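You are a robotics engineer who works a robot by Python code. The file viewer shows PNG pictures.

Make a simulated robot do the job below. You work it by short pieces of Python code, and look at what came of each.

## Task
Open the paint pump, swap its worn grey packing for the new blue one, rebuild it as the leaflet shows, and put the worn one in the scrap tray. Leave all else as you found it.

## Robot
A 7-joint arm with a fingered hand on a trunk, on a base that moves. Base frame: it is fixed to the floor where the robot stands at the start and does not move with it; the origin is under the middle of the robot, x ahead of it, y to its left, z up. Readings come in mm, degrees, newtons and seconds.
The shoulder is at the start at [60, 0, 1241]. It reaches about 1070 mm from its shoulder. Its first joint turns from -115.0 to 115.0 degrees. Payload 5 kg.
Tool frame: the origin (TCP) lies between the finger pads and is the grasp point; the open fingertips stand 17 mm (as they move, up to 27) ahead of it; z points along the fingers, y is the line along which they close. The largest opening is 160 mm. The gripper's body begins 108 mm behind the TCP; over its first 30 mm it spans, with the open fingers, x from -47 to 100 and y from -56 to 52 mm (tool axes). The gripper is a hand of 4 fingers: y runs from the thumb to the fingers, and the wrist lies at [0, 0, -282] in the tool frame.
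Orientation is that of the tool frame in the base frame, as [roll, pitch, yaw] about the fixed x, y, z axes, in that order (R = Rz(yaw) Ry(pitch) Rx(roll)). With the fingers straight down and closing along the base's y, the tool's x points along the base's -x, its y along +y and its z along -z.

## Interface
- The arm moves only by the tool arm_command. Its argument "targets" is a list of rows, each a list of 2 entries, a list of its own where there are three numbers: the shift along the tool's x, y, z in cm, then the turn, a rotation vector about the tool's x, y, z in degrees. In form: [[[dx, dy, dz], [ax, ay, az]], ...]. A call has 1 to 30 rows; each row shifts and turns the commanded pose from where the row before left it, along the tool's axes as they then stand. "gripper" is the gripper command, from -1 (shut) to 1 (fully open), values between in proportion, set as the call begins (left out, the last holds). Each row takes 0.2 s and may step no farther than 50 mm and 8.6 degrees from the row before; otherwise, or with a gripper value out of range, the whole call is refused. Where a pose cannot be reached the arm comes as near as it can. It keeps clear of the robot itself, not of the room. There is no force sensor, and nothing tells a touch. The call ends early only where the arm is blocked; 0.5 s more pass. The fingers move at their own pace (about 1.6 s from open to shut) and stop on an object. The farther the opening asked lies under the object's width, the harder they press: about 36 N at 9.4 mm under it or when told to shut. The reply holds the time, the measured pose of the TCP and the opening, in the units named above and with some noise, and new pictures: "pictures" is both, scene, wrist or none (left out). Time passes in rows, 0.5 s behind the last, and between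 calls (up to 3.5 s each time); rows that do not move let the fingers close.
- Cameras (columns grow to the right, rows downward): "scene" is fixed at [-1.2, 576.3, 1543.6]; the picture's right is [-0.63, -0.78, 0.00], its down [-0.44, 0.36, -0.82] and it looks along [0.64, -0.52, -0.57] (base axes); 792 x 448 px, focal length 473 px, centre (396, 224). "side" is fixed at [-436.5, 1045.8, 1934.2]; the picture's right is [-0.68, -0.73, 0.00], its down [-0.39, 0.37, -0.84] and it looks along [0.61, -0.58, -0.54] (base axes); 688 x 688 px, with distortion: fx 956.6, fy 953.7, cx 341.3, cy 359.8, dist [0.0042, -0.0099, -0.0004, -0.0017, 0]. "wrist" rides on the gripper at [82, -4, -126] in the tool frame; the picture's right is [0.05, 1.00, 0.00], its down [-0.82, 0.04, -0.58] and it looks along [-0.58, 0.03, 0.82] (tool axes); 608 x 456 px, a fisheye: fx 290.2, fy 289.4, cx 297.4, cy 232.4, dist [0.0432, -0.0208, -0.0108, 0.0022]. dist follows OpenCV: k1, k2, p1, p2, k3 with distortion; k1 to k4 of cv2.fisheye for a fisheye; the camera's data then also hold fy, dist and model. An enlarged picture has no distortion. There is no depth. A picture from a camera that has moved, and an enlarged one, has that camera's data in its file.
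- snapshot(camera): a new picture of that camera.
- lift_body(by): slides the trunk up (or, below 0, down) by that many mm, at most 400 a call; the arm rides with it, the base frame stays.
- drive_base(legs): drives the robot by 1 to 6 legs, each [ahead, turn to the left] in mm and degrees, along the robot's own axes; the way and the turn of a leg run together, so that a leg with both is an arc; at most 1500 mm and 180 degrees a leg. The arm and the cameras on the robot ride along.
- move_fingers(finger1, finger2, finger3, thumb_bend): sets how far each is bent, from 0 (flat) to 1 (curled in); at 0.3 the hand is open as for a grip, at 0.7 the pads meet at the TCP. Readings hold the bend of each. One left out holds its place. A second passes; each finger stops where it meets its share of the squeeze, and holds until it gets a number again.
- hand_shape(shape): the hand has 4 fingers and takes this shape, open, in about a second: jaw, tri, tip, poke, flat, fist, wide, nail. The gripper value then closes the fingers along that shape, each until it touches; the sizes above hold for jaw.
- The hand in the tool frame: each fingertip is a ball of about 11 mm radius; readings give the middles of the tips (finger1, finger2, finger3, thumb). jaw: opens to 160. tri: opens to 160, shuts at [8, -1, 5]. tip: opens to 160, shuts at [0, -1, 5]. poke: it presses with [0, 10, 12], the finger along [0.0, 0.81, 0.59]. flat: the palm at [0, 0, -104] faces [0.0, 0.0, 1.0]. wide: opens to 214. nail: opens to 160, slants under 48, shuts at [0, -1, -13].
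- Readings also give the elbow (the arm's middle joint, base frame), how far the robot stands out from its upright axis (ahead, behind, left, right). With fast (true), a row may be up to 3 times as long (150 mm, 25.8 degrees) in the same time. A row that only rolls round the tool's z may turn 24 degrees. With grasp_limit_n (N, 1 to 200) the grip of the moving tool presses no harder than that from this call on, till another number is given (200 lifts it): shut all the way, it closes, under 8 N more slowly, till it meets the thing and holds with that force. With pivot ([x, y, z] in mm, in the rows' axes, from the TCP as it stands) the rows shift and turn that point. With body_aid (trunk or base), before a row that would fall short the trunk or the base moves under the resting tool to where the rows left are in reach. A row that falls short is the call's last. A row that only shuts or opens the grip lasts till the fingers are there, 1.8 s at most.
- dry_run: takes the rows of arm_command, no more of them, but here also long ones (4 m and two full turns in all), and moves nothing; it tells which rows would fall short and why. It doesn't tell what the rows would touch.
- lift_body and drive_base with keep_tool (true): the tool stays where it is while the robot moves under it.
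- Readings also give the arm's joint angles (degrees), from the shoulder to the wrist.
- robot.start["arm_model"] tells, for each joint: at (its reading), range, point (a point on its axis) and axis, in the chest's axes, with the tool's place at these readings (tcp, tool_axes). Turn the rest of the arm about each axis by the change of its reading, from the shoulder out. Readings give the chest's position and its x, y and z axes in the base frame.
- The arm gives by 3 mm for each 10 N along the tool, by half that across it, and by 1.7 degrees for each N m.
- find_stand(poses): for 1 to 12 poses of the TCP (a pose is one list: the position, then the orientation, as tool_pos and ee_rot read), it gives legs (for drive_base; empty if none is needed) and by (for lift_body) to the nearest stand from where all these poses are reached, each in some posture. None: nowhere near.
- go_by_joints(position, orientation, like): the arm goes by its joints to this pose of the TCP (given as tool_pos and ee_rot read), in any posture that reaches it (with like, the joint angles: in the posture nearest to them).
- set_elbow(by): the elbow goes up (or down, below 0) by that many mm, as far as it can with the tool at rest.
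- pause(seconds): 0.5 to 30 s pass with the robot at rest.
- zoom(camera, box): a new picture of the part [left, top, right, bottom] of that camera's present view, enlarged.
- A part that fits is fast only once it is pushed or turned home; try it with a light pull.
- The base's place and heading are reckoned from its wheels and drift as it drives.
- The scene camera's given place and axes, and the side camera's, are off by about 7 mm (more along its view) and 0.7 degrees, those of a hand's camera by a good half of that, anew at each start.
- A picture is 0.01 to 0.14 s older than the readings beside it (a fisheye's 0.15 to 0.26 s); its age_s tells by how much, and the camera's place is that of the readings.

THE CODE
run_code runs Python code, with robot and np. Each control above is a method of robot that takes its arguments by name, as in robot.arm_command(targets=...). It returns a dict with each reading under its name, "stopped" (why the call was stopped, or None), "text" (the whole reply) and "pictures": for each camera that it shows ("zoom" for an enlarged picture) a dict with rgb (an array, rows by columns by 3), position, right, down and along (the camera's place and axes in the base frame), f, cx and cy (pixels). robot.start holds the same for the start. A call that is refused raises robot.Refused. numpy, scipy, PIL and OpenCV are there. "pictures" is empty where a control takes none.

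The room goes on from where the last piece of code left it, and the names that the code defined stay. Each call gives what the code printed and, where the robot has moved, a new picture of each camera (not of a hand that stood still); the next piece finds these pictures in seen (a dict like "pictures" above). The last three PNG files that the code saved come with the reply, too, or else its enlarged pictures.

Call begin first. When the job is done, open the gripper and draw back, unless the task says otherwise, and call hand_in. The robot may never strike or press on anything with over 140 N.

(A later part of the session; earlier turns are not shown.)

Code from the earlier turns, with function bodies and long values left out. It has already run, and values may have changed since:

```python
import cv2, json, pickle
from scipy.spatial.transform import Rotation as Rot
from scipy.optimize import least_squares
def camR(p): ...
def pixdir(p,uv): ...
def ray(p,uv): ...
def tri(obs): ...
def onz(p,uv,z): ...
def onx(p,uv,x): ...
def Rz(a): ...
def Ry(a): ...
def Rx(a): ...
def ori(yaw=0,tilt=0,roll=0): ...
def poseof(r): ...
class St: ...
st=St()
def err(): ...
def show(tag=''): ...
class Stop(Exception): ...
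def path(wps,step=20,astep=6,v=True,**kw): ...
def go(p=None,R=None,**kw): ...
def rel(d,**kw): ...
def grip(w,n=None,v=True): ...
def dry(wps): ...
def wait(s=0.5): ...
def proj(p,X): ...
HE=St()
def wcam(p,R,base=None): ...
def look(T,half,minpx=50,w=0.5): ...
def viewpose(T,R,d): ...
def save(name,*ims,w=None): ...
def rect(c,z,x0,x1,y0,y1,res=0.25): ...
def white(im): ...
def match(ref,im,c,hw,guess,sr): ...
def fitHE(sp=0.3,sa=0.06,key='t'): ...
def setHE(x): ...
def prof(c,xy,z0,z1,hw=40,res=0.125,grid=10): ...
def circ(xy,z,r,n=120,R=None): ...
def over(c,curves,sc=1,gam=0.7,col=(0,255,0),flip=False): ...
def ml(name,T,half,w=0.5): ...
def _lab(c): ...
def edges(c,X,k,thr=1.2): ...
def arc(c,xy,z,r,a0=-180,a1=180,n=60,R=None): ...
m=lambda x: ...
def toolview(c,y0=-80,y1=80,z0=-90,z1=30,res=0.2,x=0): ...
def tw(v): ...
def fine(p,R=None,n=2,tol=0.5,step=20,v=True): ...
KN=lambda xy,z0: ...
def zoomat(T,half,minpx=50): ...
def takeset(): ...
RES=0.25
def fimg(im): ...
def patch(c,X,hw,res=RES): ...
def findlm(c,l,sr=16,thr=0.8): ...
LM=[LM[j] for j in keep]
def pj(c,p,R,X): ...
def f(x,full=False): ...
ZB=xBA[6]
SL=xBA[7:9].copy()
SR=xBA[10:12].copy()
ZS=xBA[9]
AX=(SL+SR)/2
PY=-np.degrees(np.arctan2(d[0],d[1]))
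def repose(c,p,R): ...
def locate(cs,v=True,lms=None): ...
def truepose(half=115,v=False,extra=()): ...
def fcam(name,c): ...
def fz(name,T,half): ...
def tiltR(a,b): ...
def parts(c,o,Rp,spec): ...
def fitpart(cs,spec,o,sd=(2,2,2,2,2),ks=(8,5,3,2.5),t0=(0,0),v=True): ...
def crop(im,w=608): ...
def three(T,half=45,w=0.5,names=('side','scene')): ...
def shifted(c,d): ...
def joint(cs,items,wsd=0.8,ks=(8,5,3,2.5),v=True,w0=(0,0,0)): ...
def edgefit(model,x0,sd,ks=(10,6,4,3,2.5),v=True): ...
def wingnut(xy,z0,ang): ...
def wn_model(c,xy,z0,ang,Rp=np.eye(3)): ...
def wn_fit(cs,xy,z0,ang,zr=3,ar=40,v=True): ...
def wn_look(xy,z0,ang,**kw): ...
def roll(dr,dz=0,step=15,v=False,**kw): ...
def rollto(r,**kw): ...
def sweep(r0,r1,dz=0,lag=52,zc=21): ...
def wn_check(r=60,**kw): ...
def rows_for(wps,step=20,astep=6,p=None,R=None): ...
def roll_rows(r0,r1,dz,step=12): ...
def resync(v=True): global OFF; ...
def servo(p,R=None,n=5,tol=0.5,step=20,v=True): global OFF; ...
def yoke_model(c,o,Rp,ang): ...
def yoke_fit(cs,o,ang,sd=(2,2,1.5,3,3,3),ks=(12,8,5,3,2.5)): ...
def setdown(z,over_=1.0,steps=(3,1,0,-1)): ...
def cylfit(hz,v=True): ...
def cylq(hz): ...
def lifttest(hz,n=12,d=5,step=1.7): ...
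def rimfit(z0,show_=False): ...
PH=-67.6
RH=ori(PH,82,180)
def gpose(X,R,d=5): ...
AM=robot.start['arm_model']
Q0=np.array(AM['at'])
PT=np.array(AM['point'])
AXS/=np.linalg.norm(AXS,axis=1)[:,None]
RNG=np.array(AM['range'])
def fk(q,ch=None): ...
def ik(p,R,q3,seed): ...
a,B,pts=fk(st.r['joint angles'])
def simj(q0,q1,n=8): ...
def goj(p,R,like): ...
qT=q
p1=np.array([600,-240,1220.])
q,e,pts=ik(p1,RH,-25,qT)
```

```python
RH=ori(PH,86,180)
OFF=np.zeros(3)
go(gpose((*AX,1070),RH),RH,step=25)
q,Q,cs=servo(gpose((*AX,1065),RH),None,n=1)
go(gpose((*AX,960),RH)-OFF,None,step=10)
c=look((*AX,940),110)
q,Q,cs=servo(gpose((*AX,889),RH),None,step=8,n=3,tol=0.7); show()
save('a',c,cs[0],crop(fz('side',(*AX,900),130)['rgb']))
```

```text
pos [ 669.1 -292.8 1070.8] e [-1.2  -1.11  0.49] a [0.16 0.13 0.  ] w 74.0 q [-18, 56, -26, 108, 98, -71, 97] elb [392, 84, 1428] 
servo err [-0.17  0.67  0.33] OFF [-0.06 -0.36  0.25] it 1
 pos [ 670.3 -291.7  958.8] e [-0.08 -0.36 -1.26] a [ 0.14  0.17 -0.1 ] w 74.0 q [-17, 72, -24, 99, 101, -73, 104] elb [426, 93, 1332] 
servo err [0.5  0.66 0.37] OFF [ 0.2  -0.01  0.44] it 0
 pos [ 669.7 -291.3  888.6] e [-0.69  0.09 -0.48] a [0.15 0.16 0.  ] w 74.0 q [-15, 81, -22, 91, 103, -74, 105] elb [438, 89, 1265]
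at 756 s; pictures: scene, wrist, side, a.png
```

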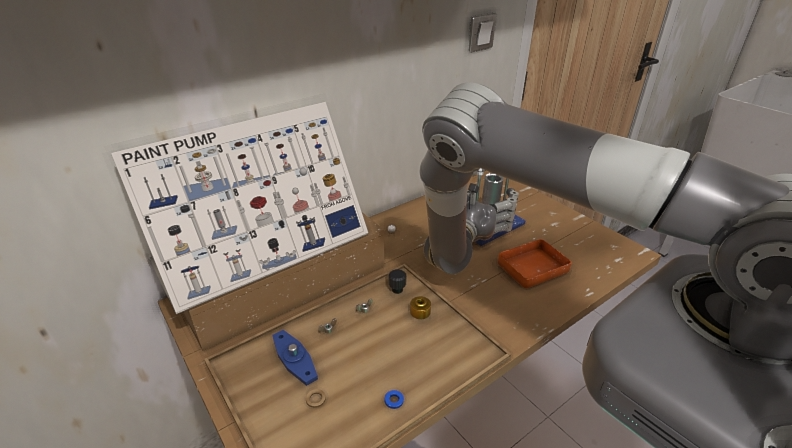

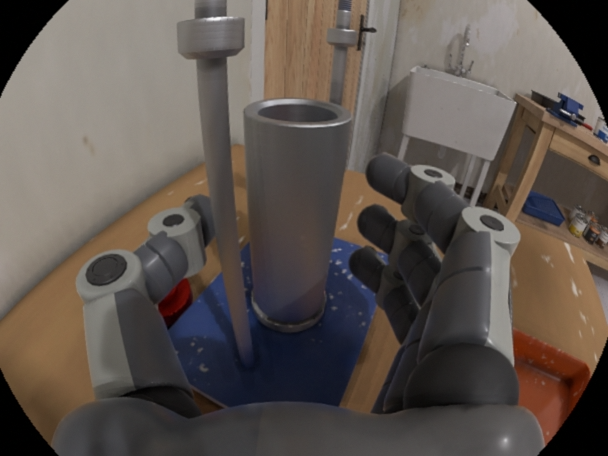

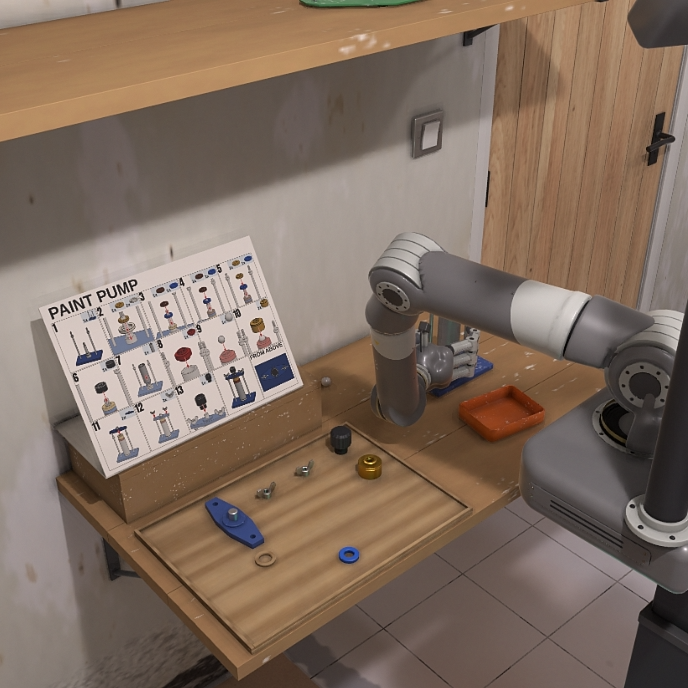

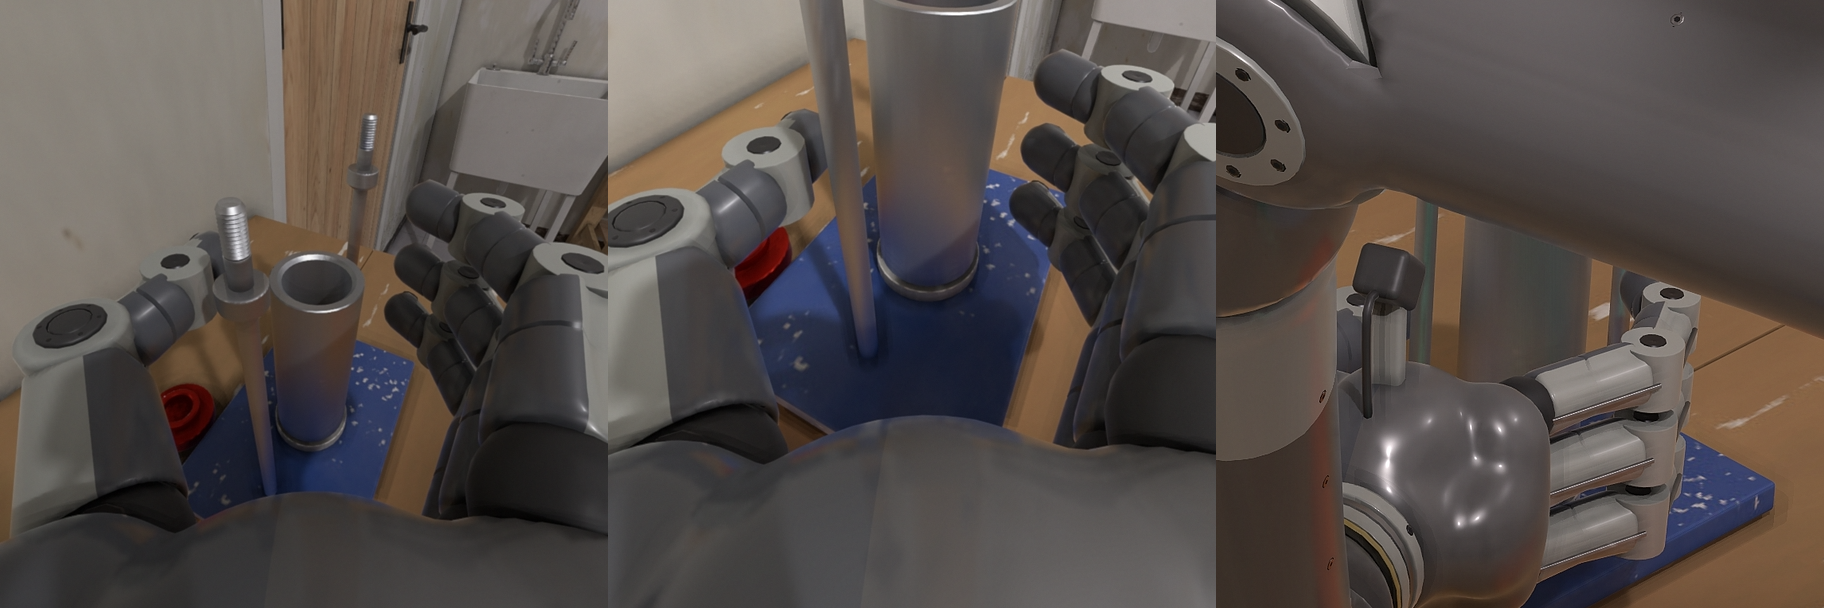

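```python
grip(25,12); wait(0.5); print(st.r['width'],st.r['fingertips'],err()[0],st.r['chest position'])
CYLS=[('f',0.3,23.9,70),('s',5,35,24),('s',95,124,24),('f',126.5,23.8,70),('b',127,23.4,70),('b',127,19.6,60)]
def cylw(o):
    "o: bottom centre in the tool frame"
    c=look(tw(o)+[0,0,75],95); p,R=c['tp'],c['tR']
    x,ims=fitpart([c],CYLS,p+R@o,sd=(2,2,3,1.5,1.5),ks=(14,8,5,3),v=False)
    return R.T@(x[:3]-p),x,ims[0]
o,x,im=cylw(st.R.T@(np.r_[AX,823.2]-st.p)); print(o,x); o0=o.copy(); ims=[im]
for i in range(6):
    rel((0,0,4 if i<2 else 10),step=1.7,v=False); o,x,im=cylw(o)
    print('z %.1f'%st.p[2],'e',err()[0],'w',st.r['width'],'chest',st.r['chest position'][:2],'o',o,x[3:],np.array(st.r['fingertips'])[:,1].tolist())
    if np.linalg.norm(o-o0)>6: break
save('a',ims[0],im)
```

```text
grip 25 -> 41.9 [[0.0, 30.5, 5.5], [-0.1, -34.0, 4.4]] [-0.99 -0.21 -0.48]
41.9 [[30.0, 32.0, 6.5], [0.0, 30.5, 5.5], [-29.3, 30.0, 5.9], [-0.1, -34.0, 4.4]] [-0.99 -0.11 -0.48] [-0.1, 1.4, 1238.0]
[-69.07  -0.46   9.86] [ 671.63 -295.79  819.      1.91    1.13]
z 893.1 e [-1.09  8.07  1.31] w 35.9 chest [-0.3, 1.5] o [-69.99   0.42  12.61] [3.57 2.24] [27.6, 26.8, 25.1, -26.1]
z 897.1 e [-2.18  6.75  0.3 ] w 32.2 chest [-0.3, 1.3] o [-72.89   0.94  16.35] [3.99 2.35] [26.1, 24.9, 24.6, -24.2]
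at 762 s; pictures: scene, wrist, side, a.png
```

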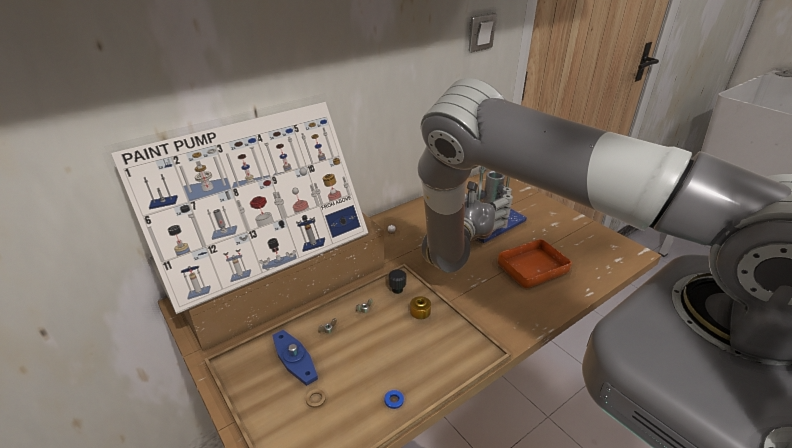

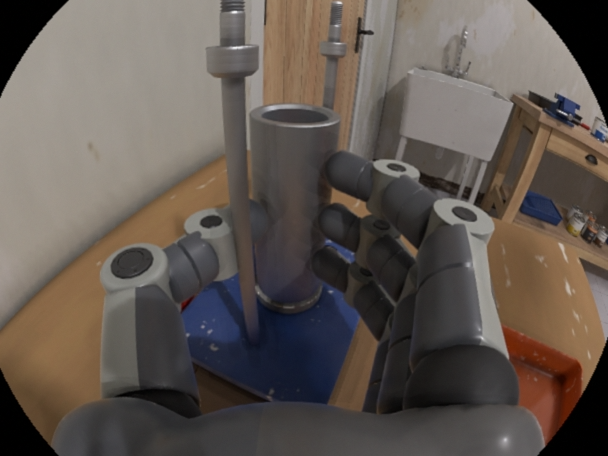

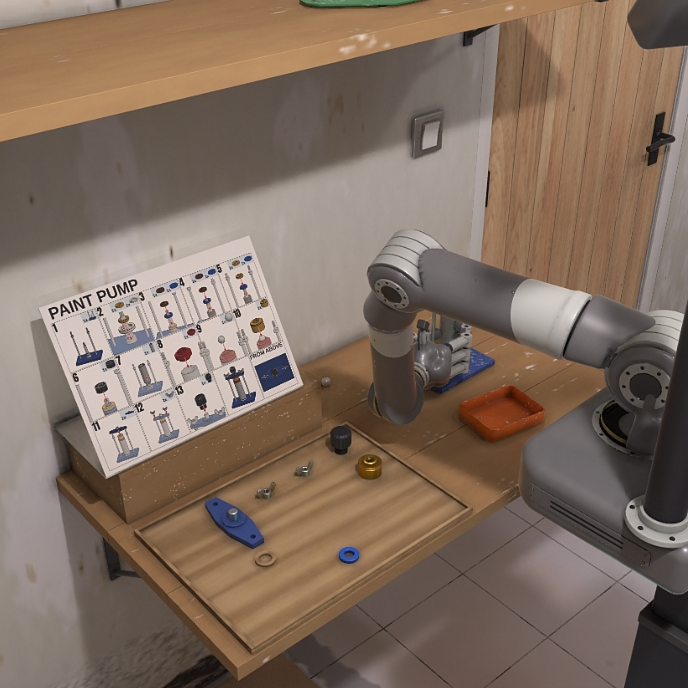

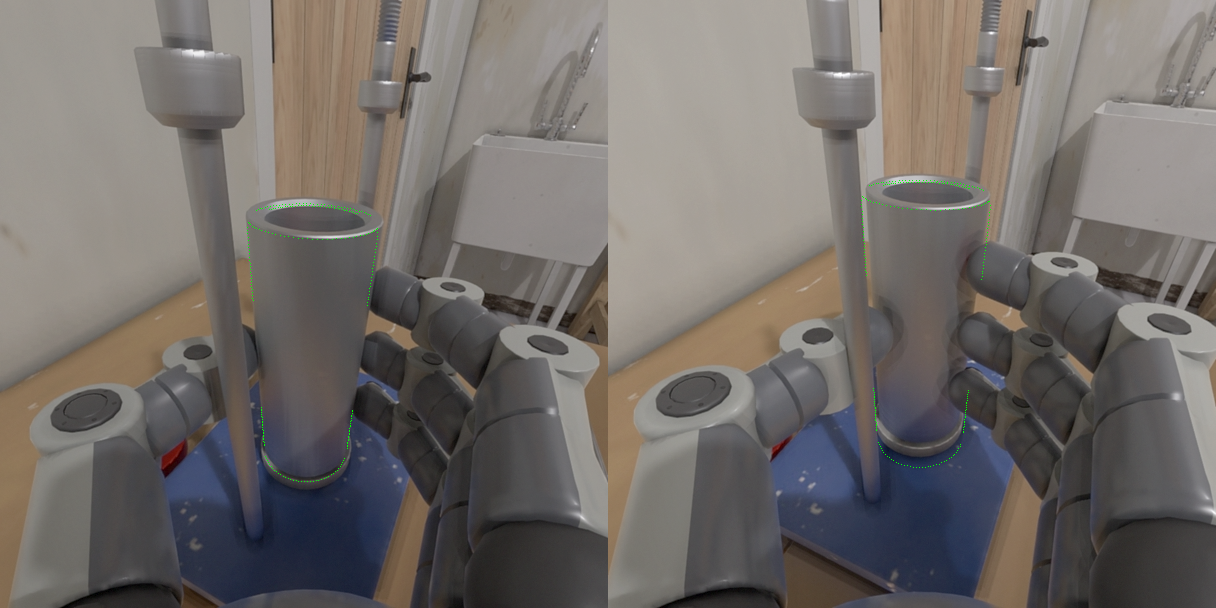

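```python
grip(70); wait(0.5)
q,Q,cs=servo(gpose((*AX,889),RH,2.5),None,step=4,n=3,tol=0.7)
for lim in (6,12,20,30,200):
    grip(0,lim,v=False)
    for i in range(3):
        wait(0.5)
    print(lim,'w',st.r['width'],'e',st.R.T@err()[0],np.array(st.r['fingertips'])[:,1:].tolist(),st.r['bend'])
    if abs((st.R.T@err()[0])[2])>4: break
c=look(tw((0,0,0)),70); save('a',c)
```

```text
grip 70 -> 69.7 [[-0.6, 45.1, 5.9], [0.3, -49.0, 4.1]] [ 0.02  1.15 -0.2 ]
locate: only 0
locate: only 0
locate: only 0
locate: only 0
servo err [-0.79 -0.68  0.53] OFF [-0.38  0.03  0.35] it 3
6 w 24.9 e [-0.48  3.55 -7.8 ] [[22.4, 7.8], [22.1, 7.8], [21.0, 8.2], [-32.8, 5.0]] [0.63, 0.64, 0.64, 0.61]
at 773 s; pictures: scene, wrist, side, a.png
```

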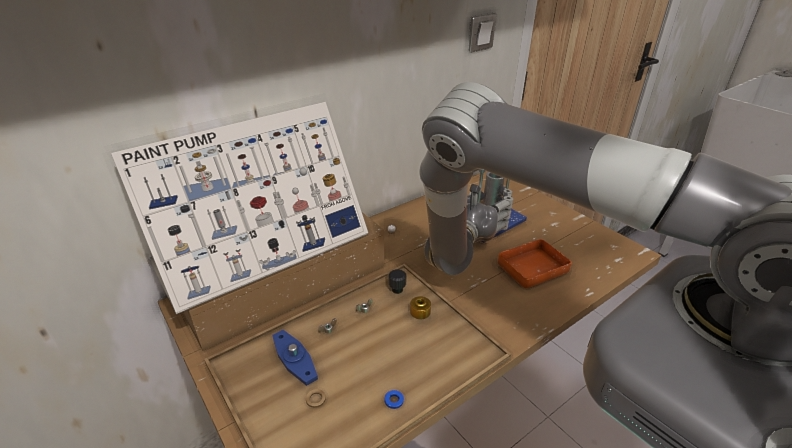

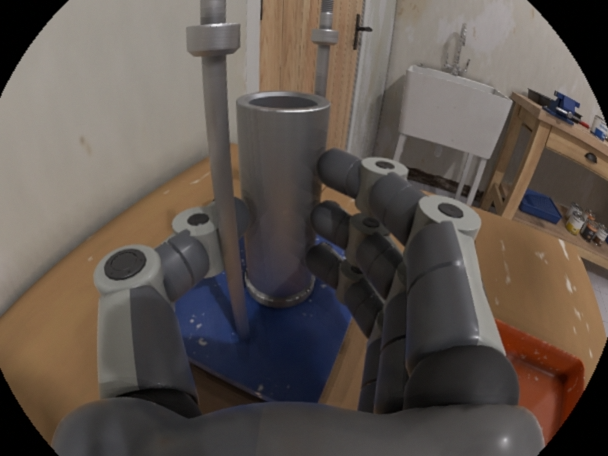

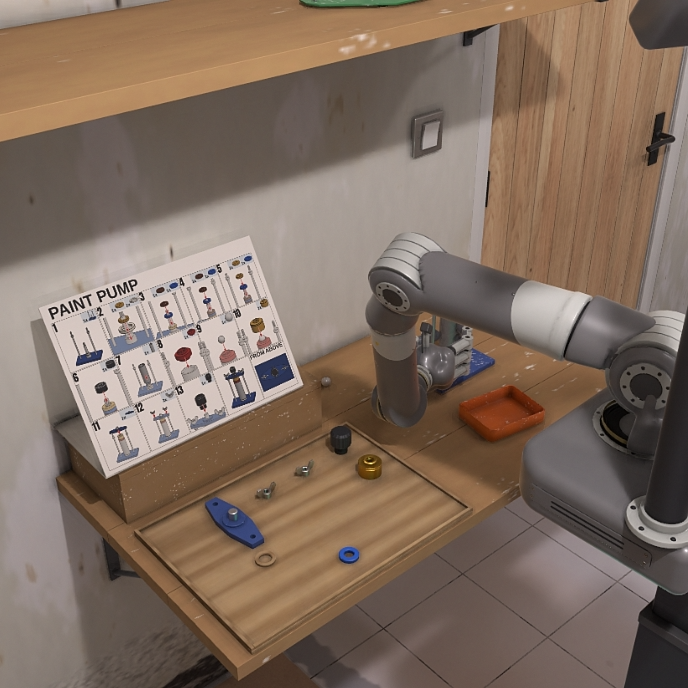

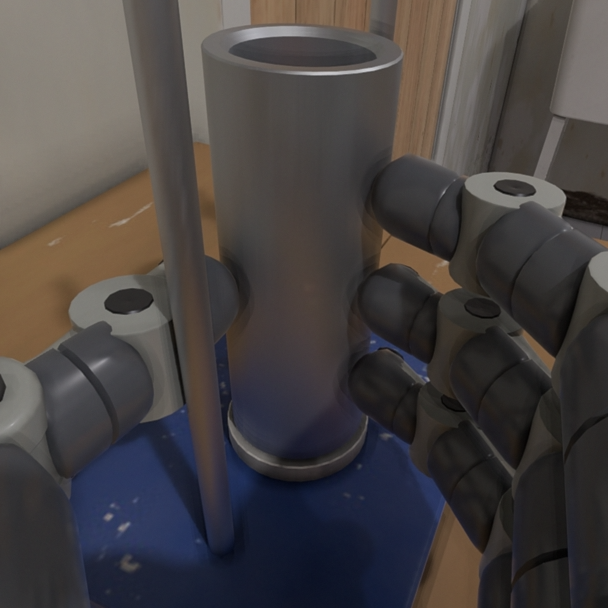

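```python
grip(75)
wait(0.6)
show()
import inspect
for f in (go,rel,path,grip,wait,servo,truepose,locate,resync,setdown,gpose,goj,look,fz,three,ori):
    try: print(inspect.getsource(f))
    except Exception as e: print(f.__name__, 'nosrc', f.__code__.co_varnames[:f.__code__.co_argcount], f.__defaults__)
ims=three(np.array([*AX,880.]),130)
```

```text
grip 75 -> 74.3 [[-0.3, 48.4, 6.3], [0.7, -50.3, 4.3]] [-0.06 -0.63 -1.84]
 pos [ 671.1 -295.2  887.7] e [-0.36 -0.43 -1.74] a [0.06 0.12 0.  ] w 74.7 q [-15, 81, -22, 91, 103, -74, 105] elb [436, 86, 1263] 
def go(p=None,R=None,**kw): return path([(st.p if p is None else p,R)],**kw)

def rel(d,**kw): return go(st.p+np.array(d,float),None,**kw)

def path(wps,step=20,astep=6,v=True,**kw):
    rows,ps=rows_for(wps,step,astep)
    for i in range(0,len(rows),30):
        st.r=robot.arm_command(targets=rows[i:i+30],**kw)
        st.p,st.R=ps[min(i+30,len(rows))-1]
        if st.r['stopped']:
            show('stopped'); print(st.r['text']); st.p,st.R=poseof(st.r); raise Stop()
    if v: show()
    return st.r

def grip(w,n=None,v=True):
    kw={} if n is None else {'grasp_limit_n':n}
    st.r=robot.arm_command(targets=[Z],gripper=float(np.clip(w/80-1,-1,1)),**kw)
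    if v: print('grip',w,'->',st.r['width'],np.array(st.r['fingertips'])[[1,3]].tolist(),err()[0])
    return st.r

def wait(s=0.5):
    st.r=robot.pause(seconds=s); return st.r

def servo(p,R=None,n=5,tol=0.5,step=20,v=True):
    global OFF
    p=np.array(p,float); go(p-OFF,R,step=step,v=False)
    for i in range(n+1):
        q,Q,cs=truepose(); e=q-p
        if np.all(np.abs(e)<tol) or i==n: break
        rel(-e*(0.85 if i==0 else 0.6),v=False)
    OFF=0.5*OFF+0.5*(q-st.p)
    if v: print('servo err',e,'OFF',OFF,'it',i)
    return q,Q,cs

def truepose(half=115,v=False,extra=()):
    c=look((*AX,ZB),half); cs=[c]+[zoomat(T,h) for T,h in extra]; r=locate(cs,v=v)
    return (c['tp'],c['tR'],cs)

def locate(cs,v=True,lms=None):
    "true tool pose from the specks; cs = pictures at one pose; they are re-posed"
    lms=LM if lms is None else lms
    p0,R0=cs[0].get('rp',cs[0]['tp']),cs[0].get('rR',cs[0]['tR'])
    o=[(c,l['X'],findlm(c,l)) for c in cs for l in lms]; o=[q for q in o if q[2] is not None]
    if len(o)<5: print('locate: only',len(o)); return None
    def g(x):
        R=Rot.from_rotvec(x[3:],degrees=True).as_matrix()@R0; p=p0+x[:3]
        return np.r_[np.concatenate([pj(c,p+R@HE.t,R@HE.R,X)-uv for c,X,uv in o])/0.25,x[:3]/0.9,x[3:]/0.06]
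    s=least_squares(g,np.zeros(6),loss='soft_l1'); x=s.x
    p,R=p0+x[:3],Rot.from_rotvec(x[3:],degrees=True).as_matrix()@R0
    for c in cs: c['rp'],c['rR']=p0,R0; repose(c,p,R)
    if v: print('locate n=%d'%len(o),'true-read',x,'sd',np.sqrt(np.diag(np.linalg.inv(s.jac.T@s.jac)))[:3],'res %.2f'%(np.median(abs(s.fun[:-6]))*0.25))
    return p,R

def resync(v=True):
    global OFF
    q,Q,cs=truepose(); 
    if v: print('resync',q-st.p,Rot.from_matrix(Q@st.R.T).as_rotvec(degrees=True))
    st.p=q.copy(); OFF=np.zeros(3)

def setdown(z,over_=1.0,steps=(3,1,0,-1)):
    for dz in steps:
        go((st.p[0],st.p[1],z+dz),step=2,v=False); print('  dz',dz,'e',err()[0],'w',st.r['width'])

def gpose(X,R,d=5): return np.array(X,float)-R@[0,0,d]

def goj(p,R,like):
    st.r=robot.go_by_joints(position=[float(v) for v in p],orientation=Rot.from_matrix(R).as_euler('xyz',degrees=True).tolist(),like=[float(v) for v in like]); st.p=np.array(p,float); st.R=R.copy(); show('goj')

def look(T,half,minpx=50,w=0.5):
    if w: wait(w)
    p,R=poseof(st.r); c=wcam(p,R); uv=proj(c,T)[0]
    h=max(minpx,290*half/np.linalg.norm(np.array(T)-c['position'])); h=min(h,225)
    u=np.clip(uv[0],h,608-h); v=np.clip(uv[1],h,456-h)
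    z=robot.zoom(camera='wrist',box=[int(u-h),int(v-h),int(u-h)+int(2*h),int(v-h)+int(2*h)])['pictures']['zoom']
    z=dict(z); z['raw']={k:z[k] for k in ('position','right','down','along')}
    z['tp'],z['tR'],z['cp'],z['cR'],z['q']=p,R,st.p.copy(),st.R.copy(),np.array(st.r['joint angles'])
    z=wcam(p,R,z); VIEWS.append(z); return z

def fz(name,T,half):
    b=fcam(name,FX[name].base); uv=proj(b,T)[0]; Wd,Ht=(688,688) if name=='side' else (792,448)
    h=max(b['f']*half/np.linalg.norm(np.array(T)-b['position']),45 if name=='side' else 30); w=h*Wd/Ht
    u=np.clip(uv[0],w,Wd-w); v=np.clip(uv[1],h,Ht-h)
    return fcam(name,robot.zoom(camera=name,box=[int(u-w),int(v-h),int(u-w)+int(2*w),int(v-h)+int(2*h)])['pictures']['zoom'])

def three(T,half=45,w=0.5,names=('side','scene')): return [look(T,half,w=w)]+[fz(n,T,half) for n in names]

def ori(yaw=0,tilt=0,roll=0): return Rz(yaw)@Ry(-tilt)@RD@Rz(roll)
at 775 s; pictures: scene, wrist, side, 1094_zoom.png, 1095_zoom.png, 1096_zoom.png
```

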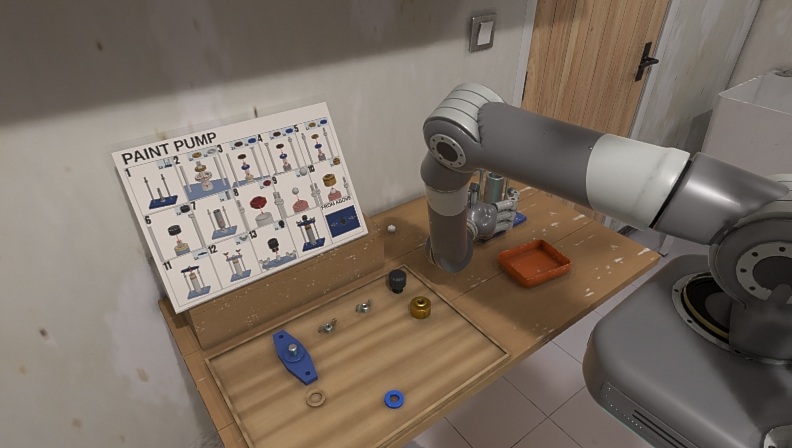

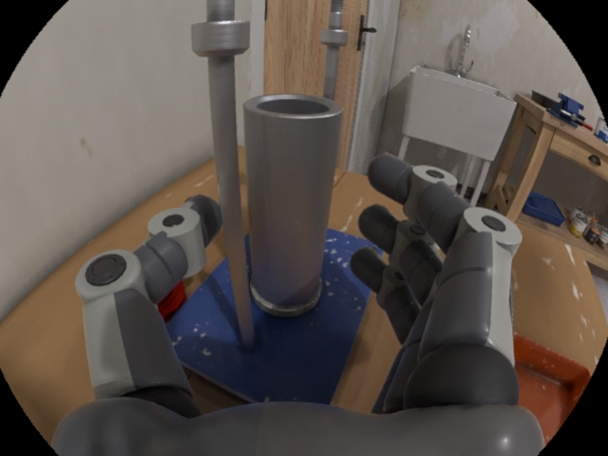

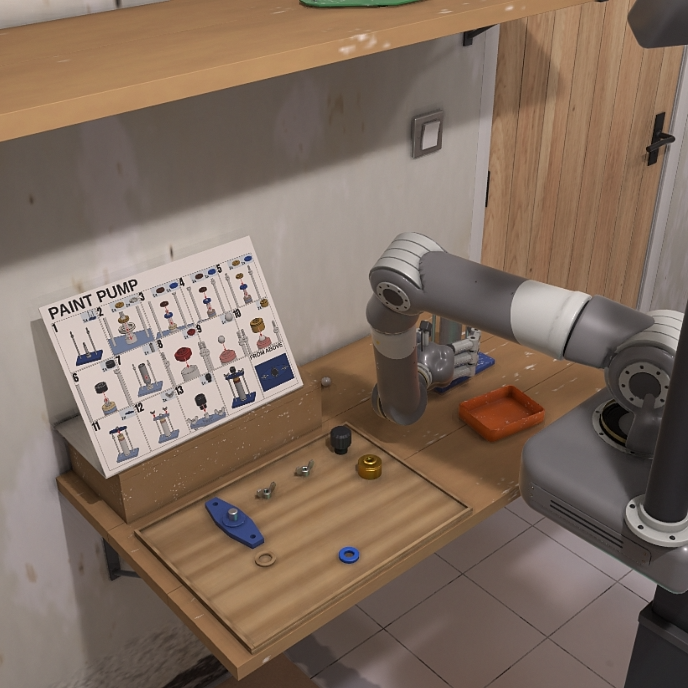

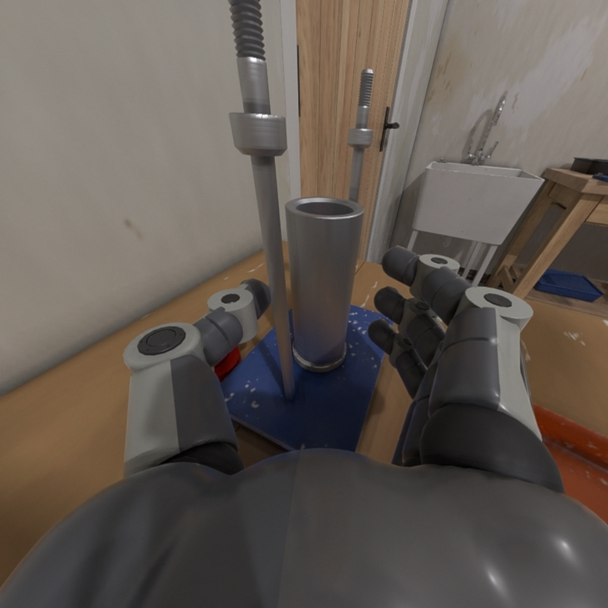

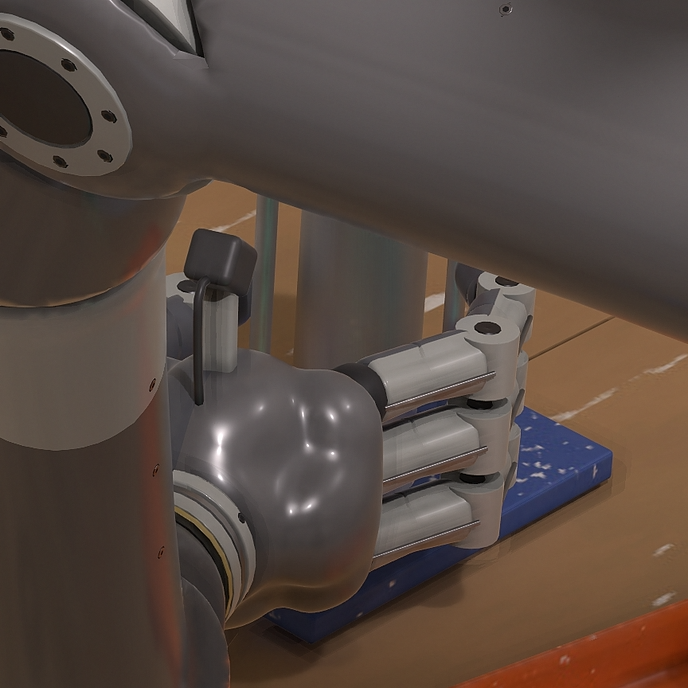

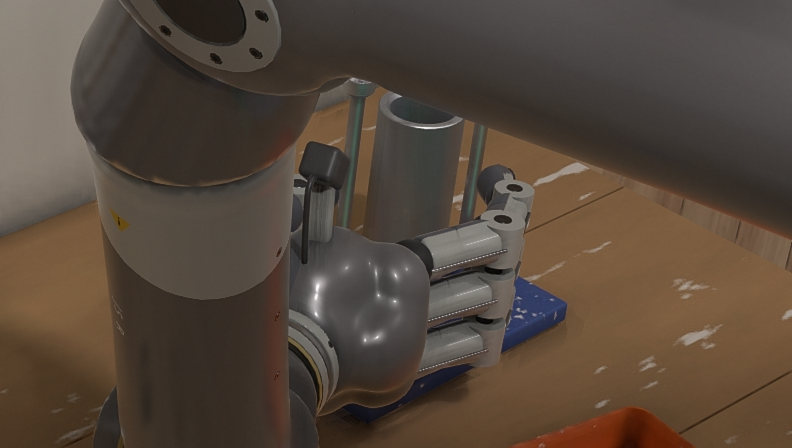

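```python
def pumpcurves():
    cur=[circ(AX,950.5,23.5),circ(AX,823.5,24),circ(SL,ZS,4),circ(SR,ZS,4),circ(SL,987,8.5),circ(SR,987,8.5),circ(SL,ZB,4),circ(SR,ZB,4)]
    return cur
c=look((*AX,ZB),115)
o1=over(c,pumpcurves()+[l['X'][None] for l in LM],sc=1.5)
c2=fz('scene',np.array([*AX,880.]),130)
o2=over(c2,pumpcurves()+[l['X'][None] for l in LM],sc=1)
save('a',o1,o2)
print(locate([c]))
print(st.r['text'])
```

```text
locate: only 0
None
time: 775.1
tool_pos: [671.1, -295.2, 887.7]
ee_rot: [178.7, -85.9, -66.3]
width: 74.7
shape: jaw
bend: [0.51, 0.51, 0.51, 0.52]
fingertips: [[29.9, 47.9, 5.7], [-0.3, 48.4, 6.3], [-30.2, 48.2, 6.0], [0.7, -50.3, 4.3]]
joint angles: [-15.1, 80.8, -22.3, 91.0, 102.8, -73.9, 105.3]
elbow: [436.5, 85.6, 1262.9]
trunk travel left (down, up): [-850.0, 140.0]
robot x, y, heading: [-1.9, -1.1, -0.1]
stands out: [737.0, 302.0, 345.0, 345.0]
chest position: [0.2, 0.2, 1238.5]
chest axes: [[1.0, 0.0, -0.0001], [0.0, 1.0, -0.0001], [0.0001, 0.0001, 1.0]]
at 775 s; pictures: scene, wrist, side, a.png
```

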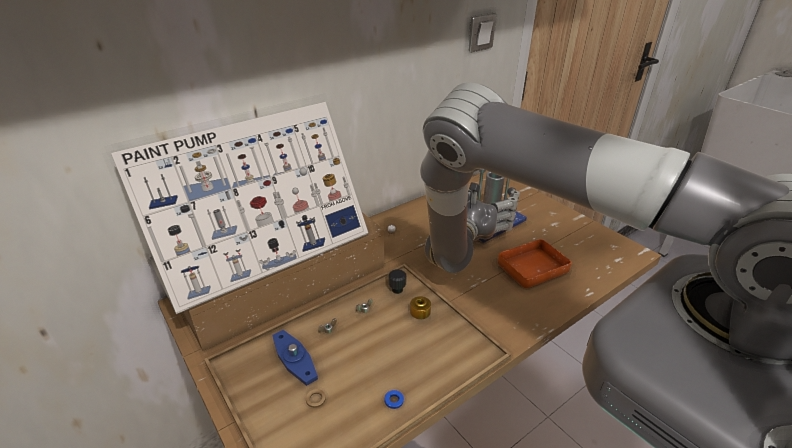

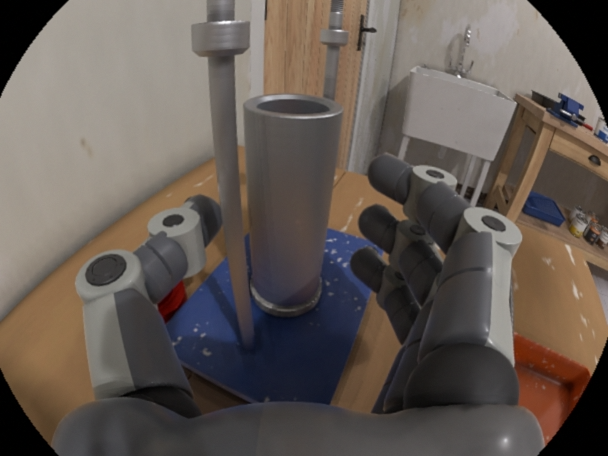

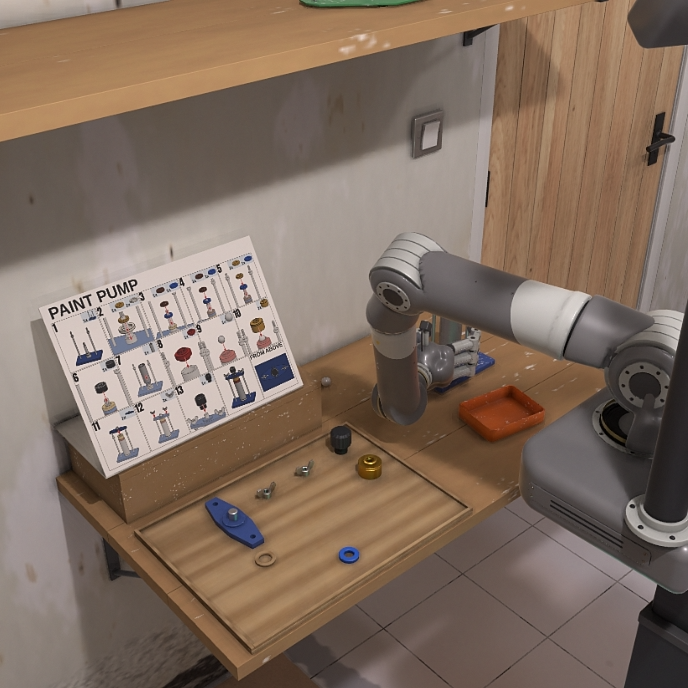

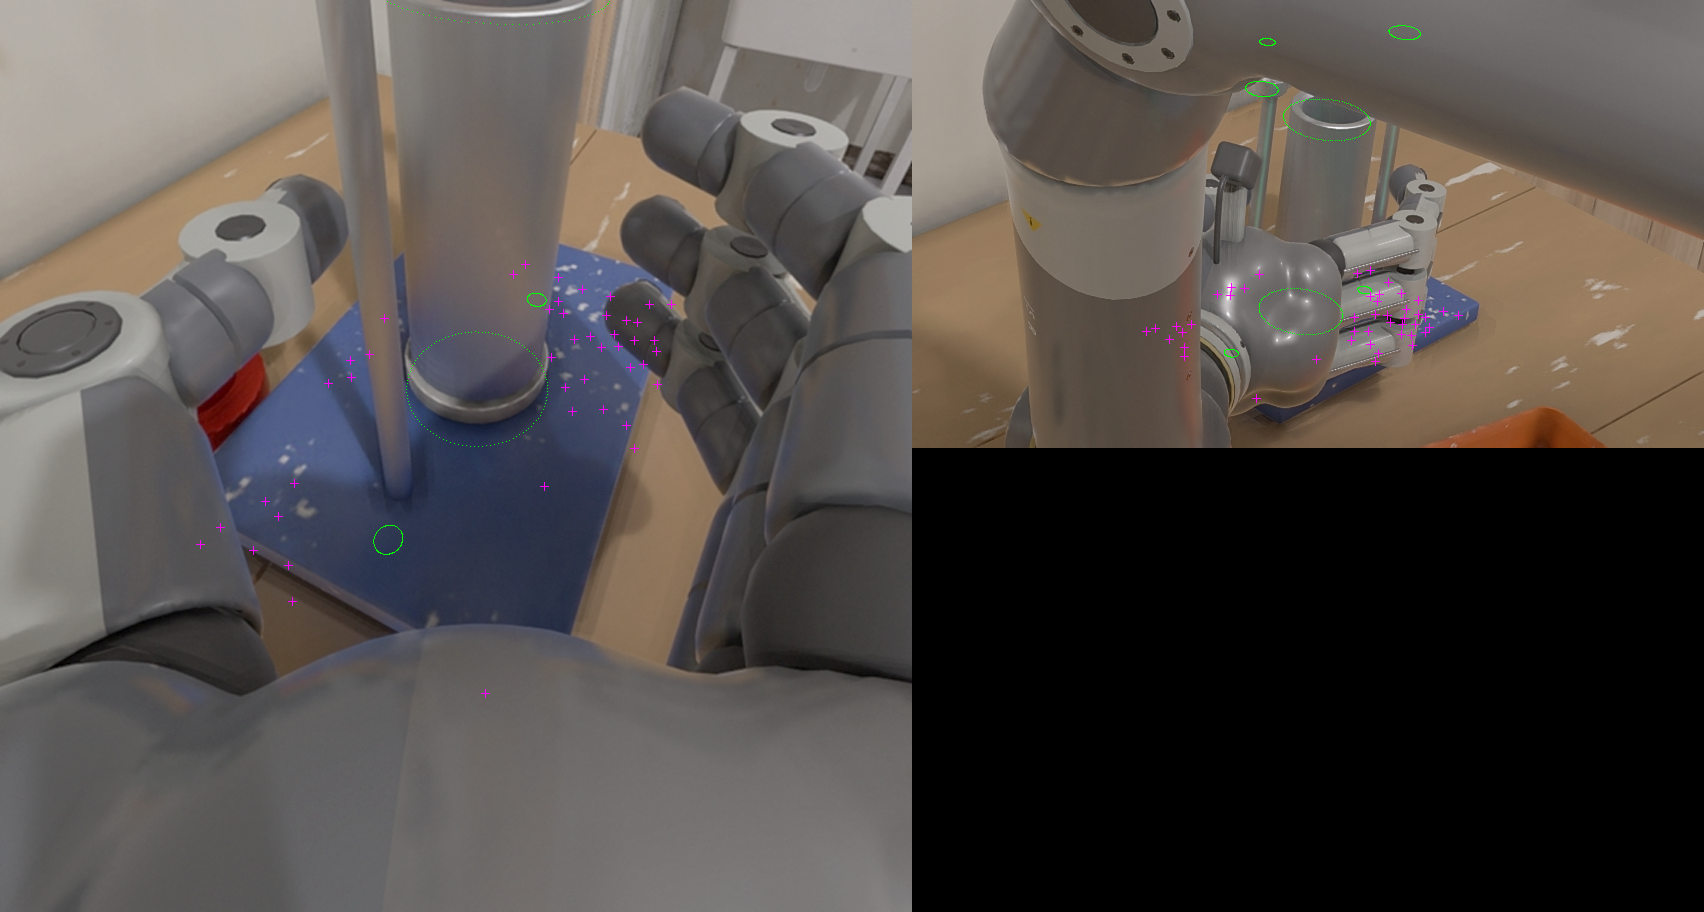

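```python
print(RES, [ (l['t'].shape,l.get('res')) for l in LM[:3]])
import copy
LM0=copy.deepcopy(LM); AX0,SL0,SR0,PY0=np.array(AX),np.array(SL),np.array(SR),PY
def lmsearch(c,lms,rng=25,ang=range(-8,9,1),cen=None):
    cen=np.array(AX) if cen is None else cen
    maps=[]
    for l in lms:
        res=l.get('res',RES); hw=l['t'].shape[0]//2; sr=int((rng+12)/res)
        s,im=patch(c,l['X'],hw+sr,res); m=cv2.matchTemplate(s,l['t'],cv2.TM_CCOEFF_NORMED)
        m=cv2.dilate(m,np.ones((5,5),np.uint8)); maps.append((m,sr,res))
    g=np.arange(-rng,rng+.01,0.5); best=[]
    for a in ang:
        S=np.zeros((len(g),len(g)))
        for l,(m,sr,res) in zip(lms,maps):
            d=(Rz(a)[:2,:2]-np.eye(2))@(l['X'][:2]-cen)
            i=np.clip(np.round((g+d[0])/res+sr).astype(int),0,m.shape[1]-1); j=np.clip(np.round((g+d[1])/res+sr).astype(int),0,m.shape[0]-1)
            S+=np.clip(m[np.ix_(j,i)]-0.4,0,1)
        k=np.unravel_index(S.argmax(),S.shape); best.append((round(S.max(),2),a,g[k[1]],g[k[0]]))
    return sorted(best)[::-1]
print(lmsearch(c,LM)[:6])
```

```text
0.25 [((41, 41), None), ((41, 41), None), ((41, 41), None)]
[(np.float64(7.39), -1, np.float64(-14.5), np.float64(5.0)), (np.float64(6.96), 1, np.float64(-14.5), np.float64(7.5)), (np.float64(6.88), 0, np.float64(-14.0), np.float64(7.0)), (np.float64(6.68), 2, np.float64(-15.0), np.float64(8.0)), (np.float64(6.14), -2, np.float64(-15.0), np.float64(5.5)), (np.float64(5.94), 3, np.float64(-15.5), np.float64(9.0))]
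at 775 s; pictures: none, as the robot has not moved
```

```python
def lmsearch(c,lms,rng=25,ang=range(-8,9,1),cen=None):
    cen=np.array(AX) if cen is None else cen
    maps=[]
    for l in lms:
        res=l.get('res',RES); hw=l['t'].shape[0]//2; sr=int((rng+12)/res)
        s,im=patch(c,l['X'],hw+sr,res); m=cv2.matchTemplate(s,l['t'],cv2.TM_CCOEFF_NORMED)
        m=cv2.dilate(m,np.ones((5,5),np.uint8)); maps.append((m,sr,res))
    g=np.arange(-rng,rng+.01,0.5); best=[]
    for a in ang:
        S=np.zeros((len(g),len(g)))
        for l,(m,sr,res) in zip(lms,maps):
            d=(Rz(a)[:2,:2]-np.eye(2))@(l['X'][:2]-cen)
            j=np.clip(np.round((g+d[0])/res+sr).astype(int),0,m.shape[0]-1); i=np.clip(np.round((g+d[1])/res+sr).astype(int),0,m.shape[1]-1)
            S+=np.clip(m[np.ix_(j,i)]-0.4,0,1)
        k=np.unravel_index(S.argmax(),S.shape); best.append((round(float(S.max()),2),a,float(g[k[0]]),float(g[k[1]])))
    return sorted(best)[::-1]
print(lmsearch(c,LM)[:6])
print([ (np.round(l['X'],1).tolist()) for l in LM])
print(type(LM[0]['src']))
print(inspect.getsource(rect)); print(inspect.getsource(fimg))
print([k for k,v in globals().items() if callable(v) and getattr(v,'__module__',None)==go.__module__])
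```

```text
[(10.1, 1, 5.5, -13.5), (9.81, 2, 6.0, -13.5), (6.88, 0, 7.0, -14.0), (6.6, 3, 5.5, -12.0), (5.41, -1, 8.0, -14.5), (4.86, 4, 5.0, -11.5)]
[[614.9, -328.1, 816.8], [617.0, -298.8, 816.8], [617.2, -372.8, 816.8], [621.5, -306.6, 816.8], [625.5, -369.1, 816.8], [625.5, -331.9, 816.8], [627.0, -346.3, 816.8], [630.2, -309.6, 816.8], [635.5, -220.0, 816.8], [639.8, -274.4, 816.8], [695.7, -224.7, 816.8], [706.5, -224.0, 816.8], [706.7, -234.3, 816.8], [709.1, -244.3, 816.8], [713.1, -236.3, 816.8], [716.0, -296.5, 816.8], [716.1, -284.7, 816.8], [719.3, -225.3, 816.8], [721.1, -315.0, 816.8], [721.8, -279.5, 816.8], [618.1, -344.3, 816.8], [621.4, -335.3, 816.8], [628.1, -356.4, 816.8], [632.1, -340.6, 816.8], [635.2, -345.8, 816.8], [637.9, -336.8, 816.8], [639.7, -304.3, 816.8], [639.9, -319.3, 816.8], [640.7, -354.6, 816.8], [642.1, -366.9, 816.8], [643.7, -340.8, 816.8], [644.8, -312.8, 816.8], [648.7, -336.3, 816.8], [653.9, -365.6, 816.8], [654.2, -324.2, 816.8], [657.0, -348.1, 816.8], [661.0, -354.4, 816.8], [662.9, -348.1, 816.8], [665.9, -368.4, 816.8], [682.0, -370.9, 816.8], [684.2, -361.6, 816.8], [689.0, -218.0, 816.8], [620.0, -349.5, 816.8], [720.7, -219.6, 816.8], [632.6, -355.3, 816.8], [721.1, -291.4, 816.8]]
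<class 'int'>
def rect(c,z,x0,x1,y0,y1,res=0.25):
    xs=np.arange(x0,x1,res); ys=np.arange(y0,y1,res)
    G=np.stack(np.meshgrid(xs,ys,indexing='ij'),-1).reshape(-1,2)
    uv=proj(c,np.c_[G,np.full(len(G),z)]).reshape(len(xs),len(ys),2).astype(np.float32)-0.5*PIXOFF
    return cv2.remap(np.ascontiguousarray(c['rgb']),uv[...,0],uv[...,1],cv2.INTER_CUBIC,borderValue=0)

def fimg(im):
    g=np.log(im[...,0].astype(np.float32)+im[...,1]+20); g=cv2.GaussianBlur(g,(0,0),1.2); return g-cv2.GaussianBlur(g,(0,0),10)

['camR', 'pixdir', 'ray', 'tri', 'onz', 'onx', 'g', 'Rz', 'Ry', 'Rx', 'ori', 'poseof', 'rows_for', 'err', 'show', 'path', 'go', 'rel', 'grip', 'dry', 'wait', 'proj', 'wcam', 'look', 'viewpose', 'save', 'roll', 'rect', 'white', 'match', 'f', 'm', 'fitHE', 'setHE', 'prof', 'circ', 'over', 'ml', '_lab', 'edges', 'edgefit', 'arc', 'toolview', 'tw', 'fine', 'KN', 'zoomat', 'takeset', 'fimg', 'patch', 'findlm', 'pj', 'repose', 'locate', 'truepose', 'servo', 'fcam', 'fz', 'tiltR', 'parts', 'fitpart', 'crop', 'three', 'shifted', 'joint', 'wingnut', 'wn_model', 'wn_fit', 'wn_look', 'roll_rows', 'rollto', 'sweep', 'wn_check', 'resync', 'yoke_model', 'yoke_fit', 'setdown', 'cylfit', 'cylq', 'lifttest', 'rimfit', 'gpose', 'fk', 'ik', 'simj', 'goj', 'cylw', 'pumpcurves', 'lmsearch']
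at 775 s; pictures: none, as the robot has not moved
```

```python
PUMP=np.zeros(3)
def setpump(d):
    global LM,AX,SL,SR,PY,PUMP
    PUMP=np.array(d,float); Rr=Rz(d[2])[:2,:2]; T=lambda p:Rr@(np.array(p)[:2]-AX0)+AX0+PUMP[:2]
    AX,SL,SR,PY=T(AX0),T(SL0),T(SR0),PY0+d[2]; LM=[]
    for l in LM0:
        n=l['t'].shape[0]; M=cv2.getRotationMatrix2D(((n-1)/2,(n-1)/2),d[2],1)
        LM.append(dict(l,X=np.r_[T(l['X']),l['X'][2]],t=cv2.warpAffine(l['t'],M,(n,n),flags=cv2.INTER_CUBIC,borderMode=cv2.BORDER_REFLECT)))
def fitpump(cs,v=True,upd=True):
    "pump shift from pictures with their read tool poses"
    o=[(k,i,findlm(c,l)) for k,c in enumerate(cs) for i,l in enumerate(LM)]; o=[q for q in o if q[2] is not None]
    if len(o)<5: print('fitpump: only',len(o)); return None
    def g(x):
        Rr=Rz(x[2])[:2,:2]; out=[]
        for k,i,uv in o:
            c=cs[k]; y=x[3+6*k:9+6*k]; R=Rot.from_rotvec(y[3:],degrees=True).as_matrix()@c.get('rR',c['tR']); p=c.get('rp',c['tp'])+y[:3]
            X=np.r_[Rr@(LM0[i]['X'][:2]-AX0)+AX0+x[:2],LM0[i]['X'][2]]
            out.append((pj(c,p+R@HE.t,R@HE.R,X)-uv).ravel()/0.25)
        return np.r_[np.concatenate(out),(x[3:].reshape(-1,6)/[.9,.9,.9,.06,.06,.06]).ravel()]
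    s=least_squares(g,np.r_[PUMP,np.zeros(6*len(cs))],loss='soft_l1')
    if v: print('pump',s.x[:3],'n',len(o),'res %.2f'%(np.median(abs(s.fun[:2*len(o)]))*.25),'tool dz',s.x[5::6])
    if upd: setpump(s.x[:3])
    return s.x[:3]
setpump([5.7,-13.5,1.5])
cs=[look((*AX,ZB),115) for i in range(5)]
fitpump(cs); fitpump(cs)
print(AX,SL,SR,PY)
c=look((*AX,900),120); locate([look((*AX,ZB),115,w=0),c])
print('cyl in tool',c['tR'].T@(np.r_[AX,889]-c['tp']),'rodL',c['tR'].T@(np.r_[SL,889]-c['tp']))
save('a',over(c,pumpcurves()+[l['X'][None] for l in LM],sc=1.3),toolview(c,x=10,z0=-100,z1=50,res=0.19),)
```

```text
pump [  6.54 -15.36   1.44] n 98 res 0.06 tool dz [2.45 2.45 2.55 2.54 2.54]
pump [  6.54 -15.37   1.44] n 98 res 0.05 tool dz [2.45 2.45 2.55 2.54 2.55]
[ 678.78 -311.69] [ 679.88 -256.74] [ 677.68 -366.64] -1.1482498153358447
locate n=37 true-read [-0.07  0.01  2.46 -0.    0.02 -0.  ] sd [0.09 0.07 0.09] res 0.10
cyl in tool [ 0.15 -0.87 18.25] rodL [ -3.41 -22.83 -32.01]
at 778 s; pictures: scene, wrist, side, a.png
```

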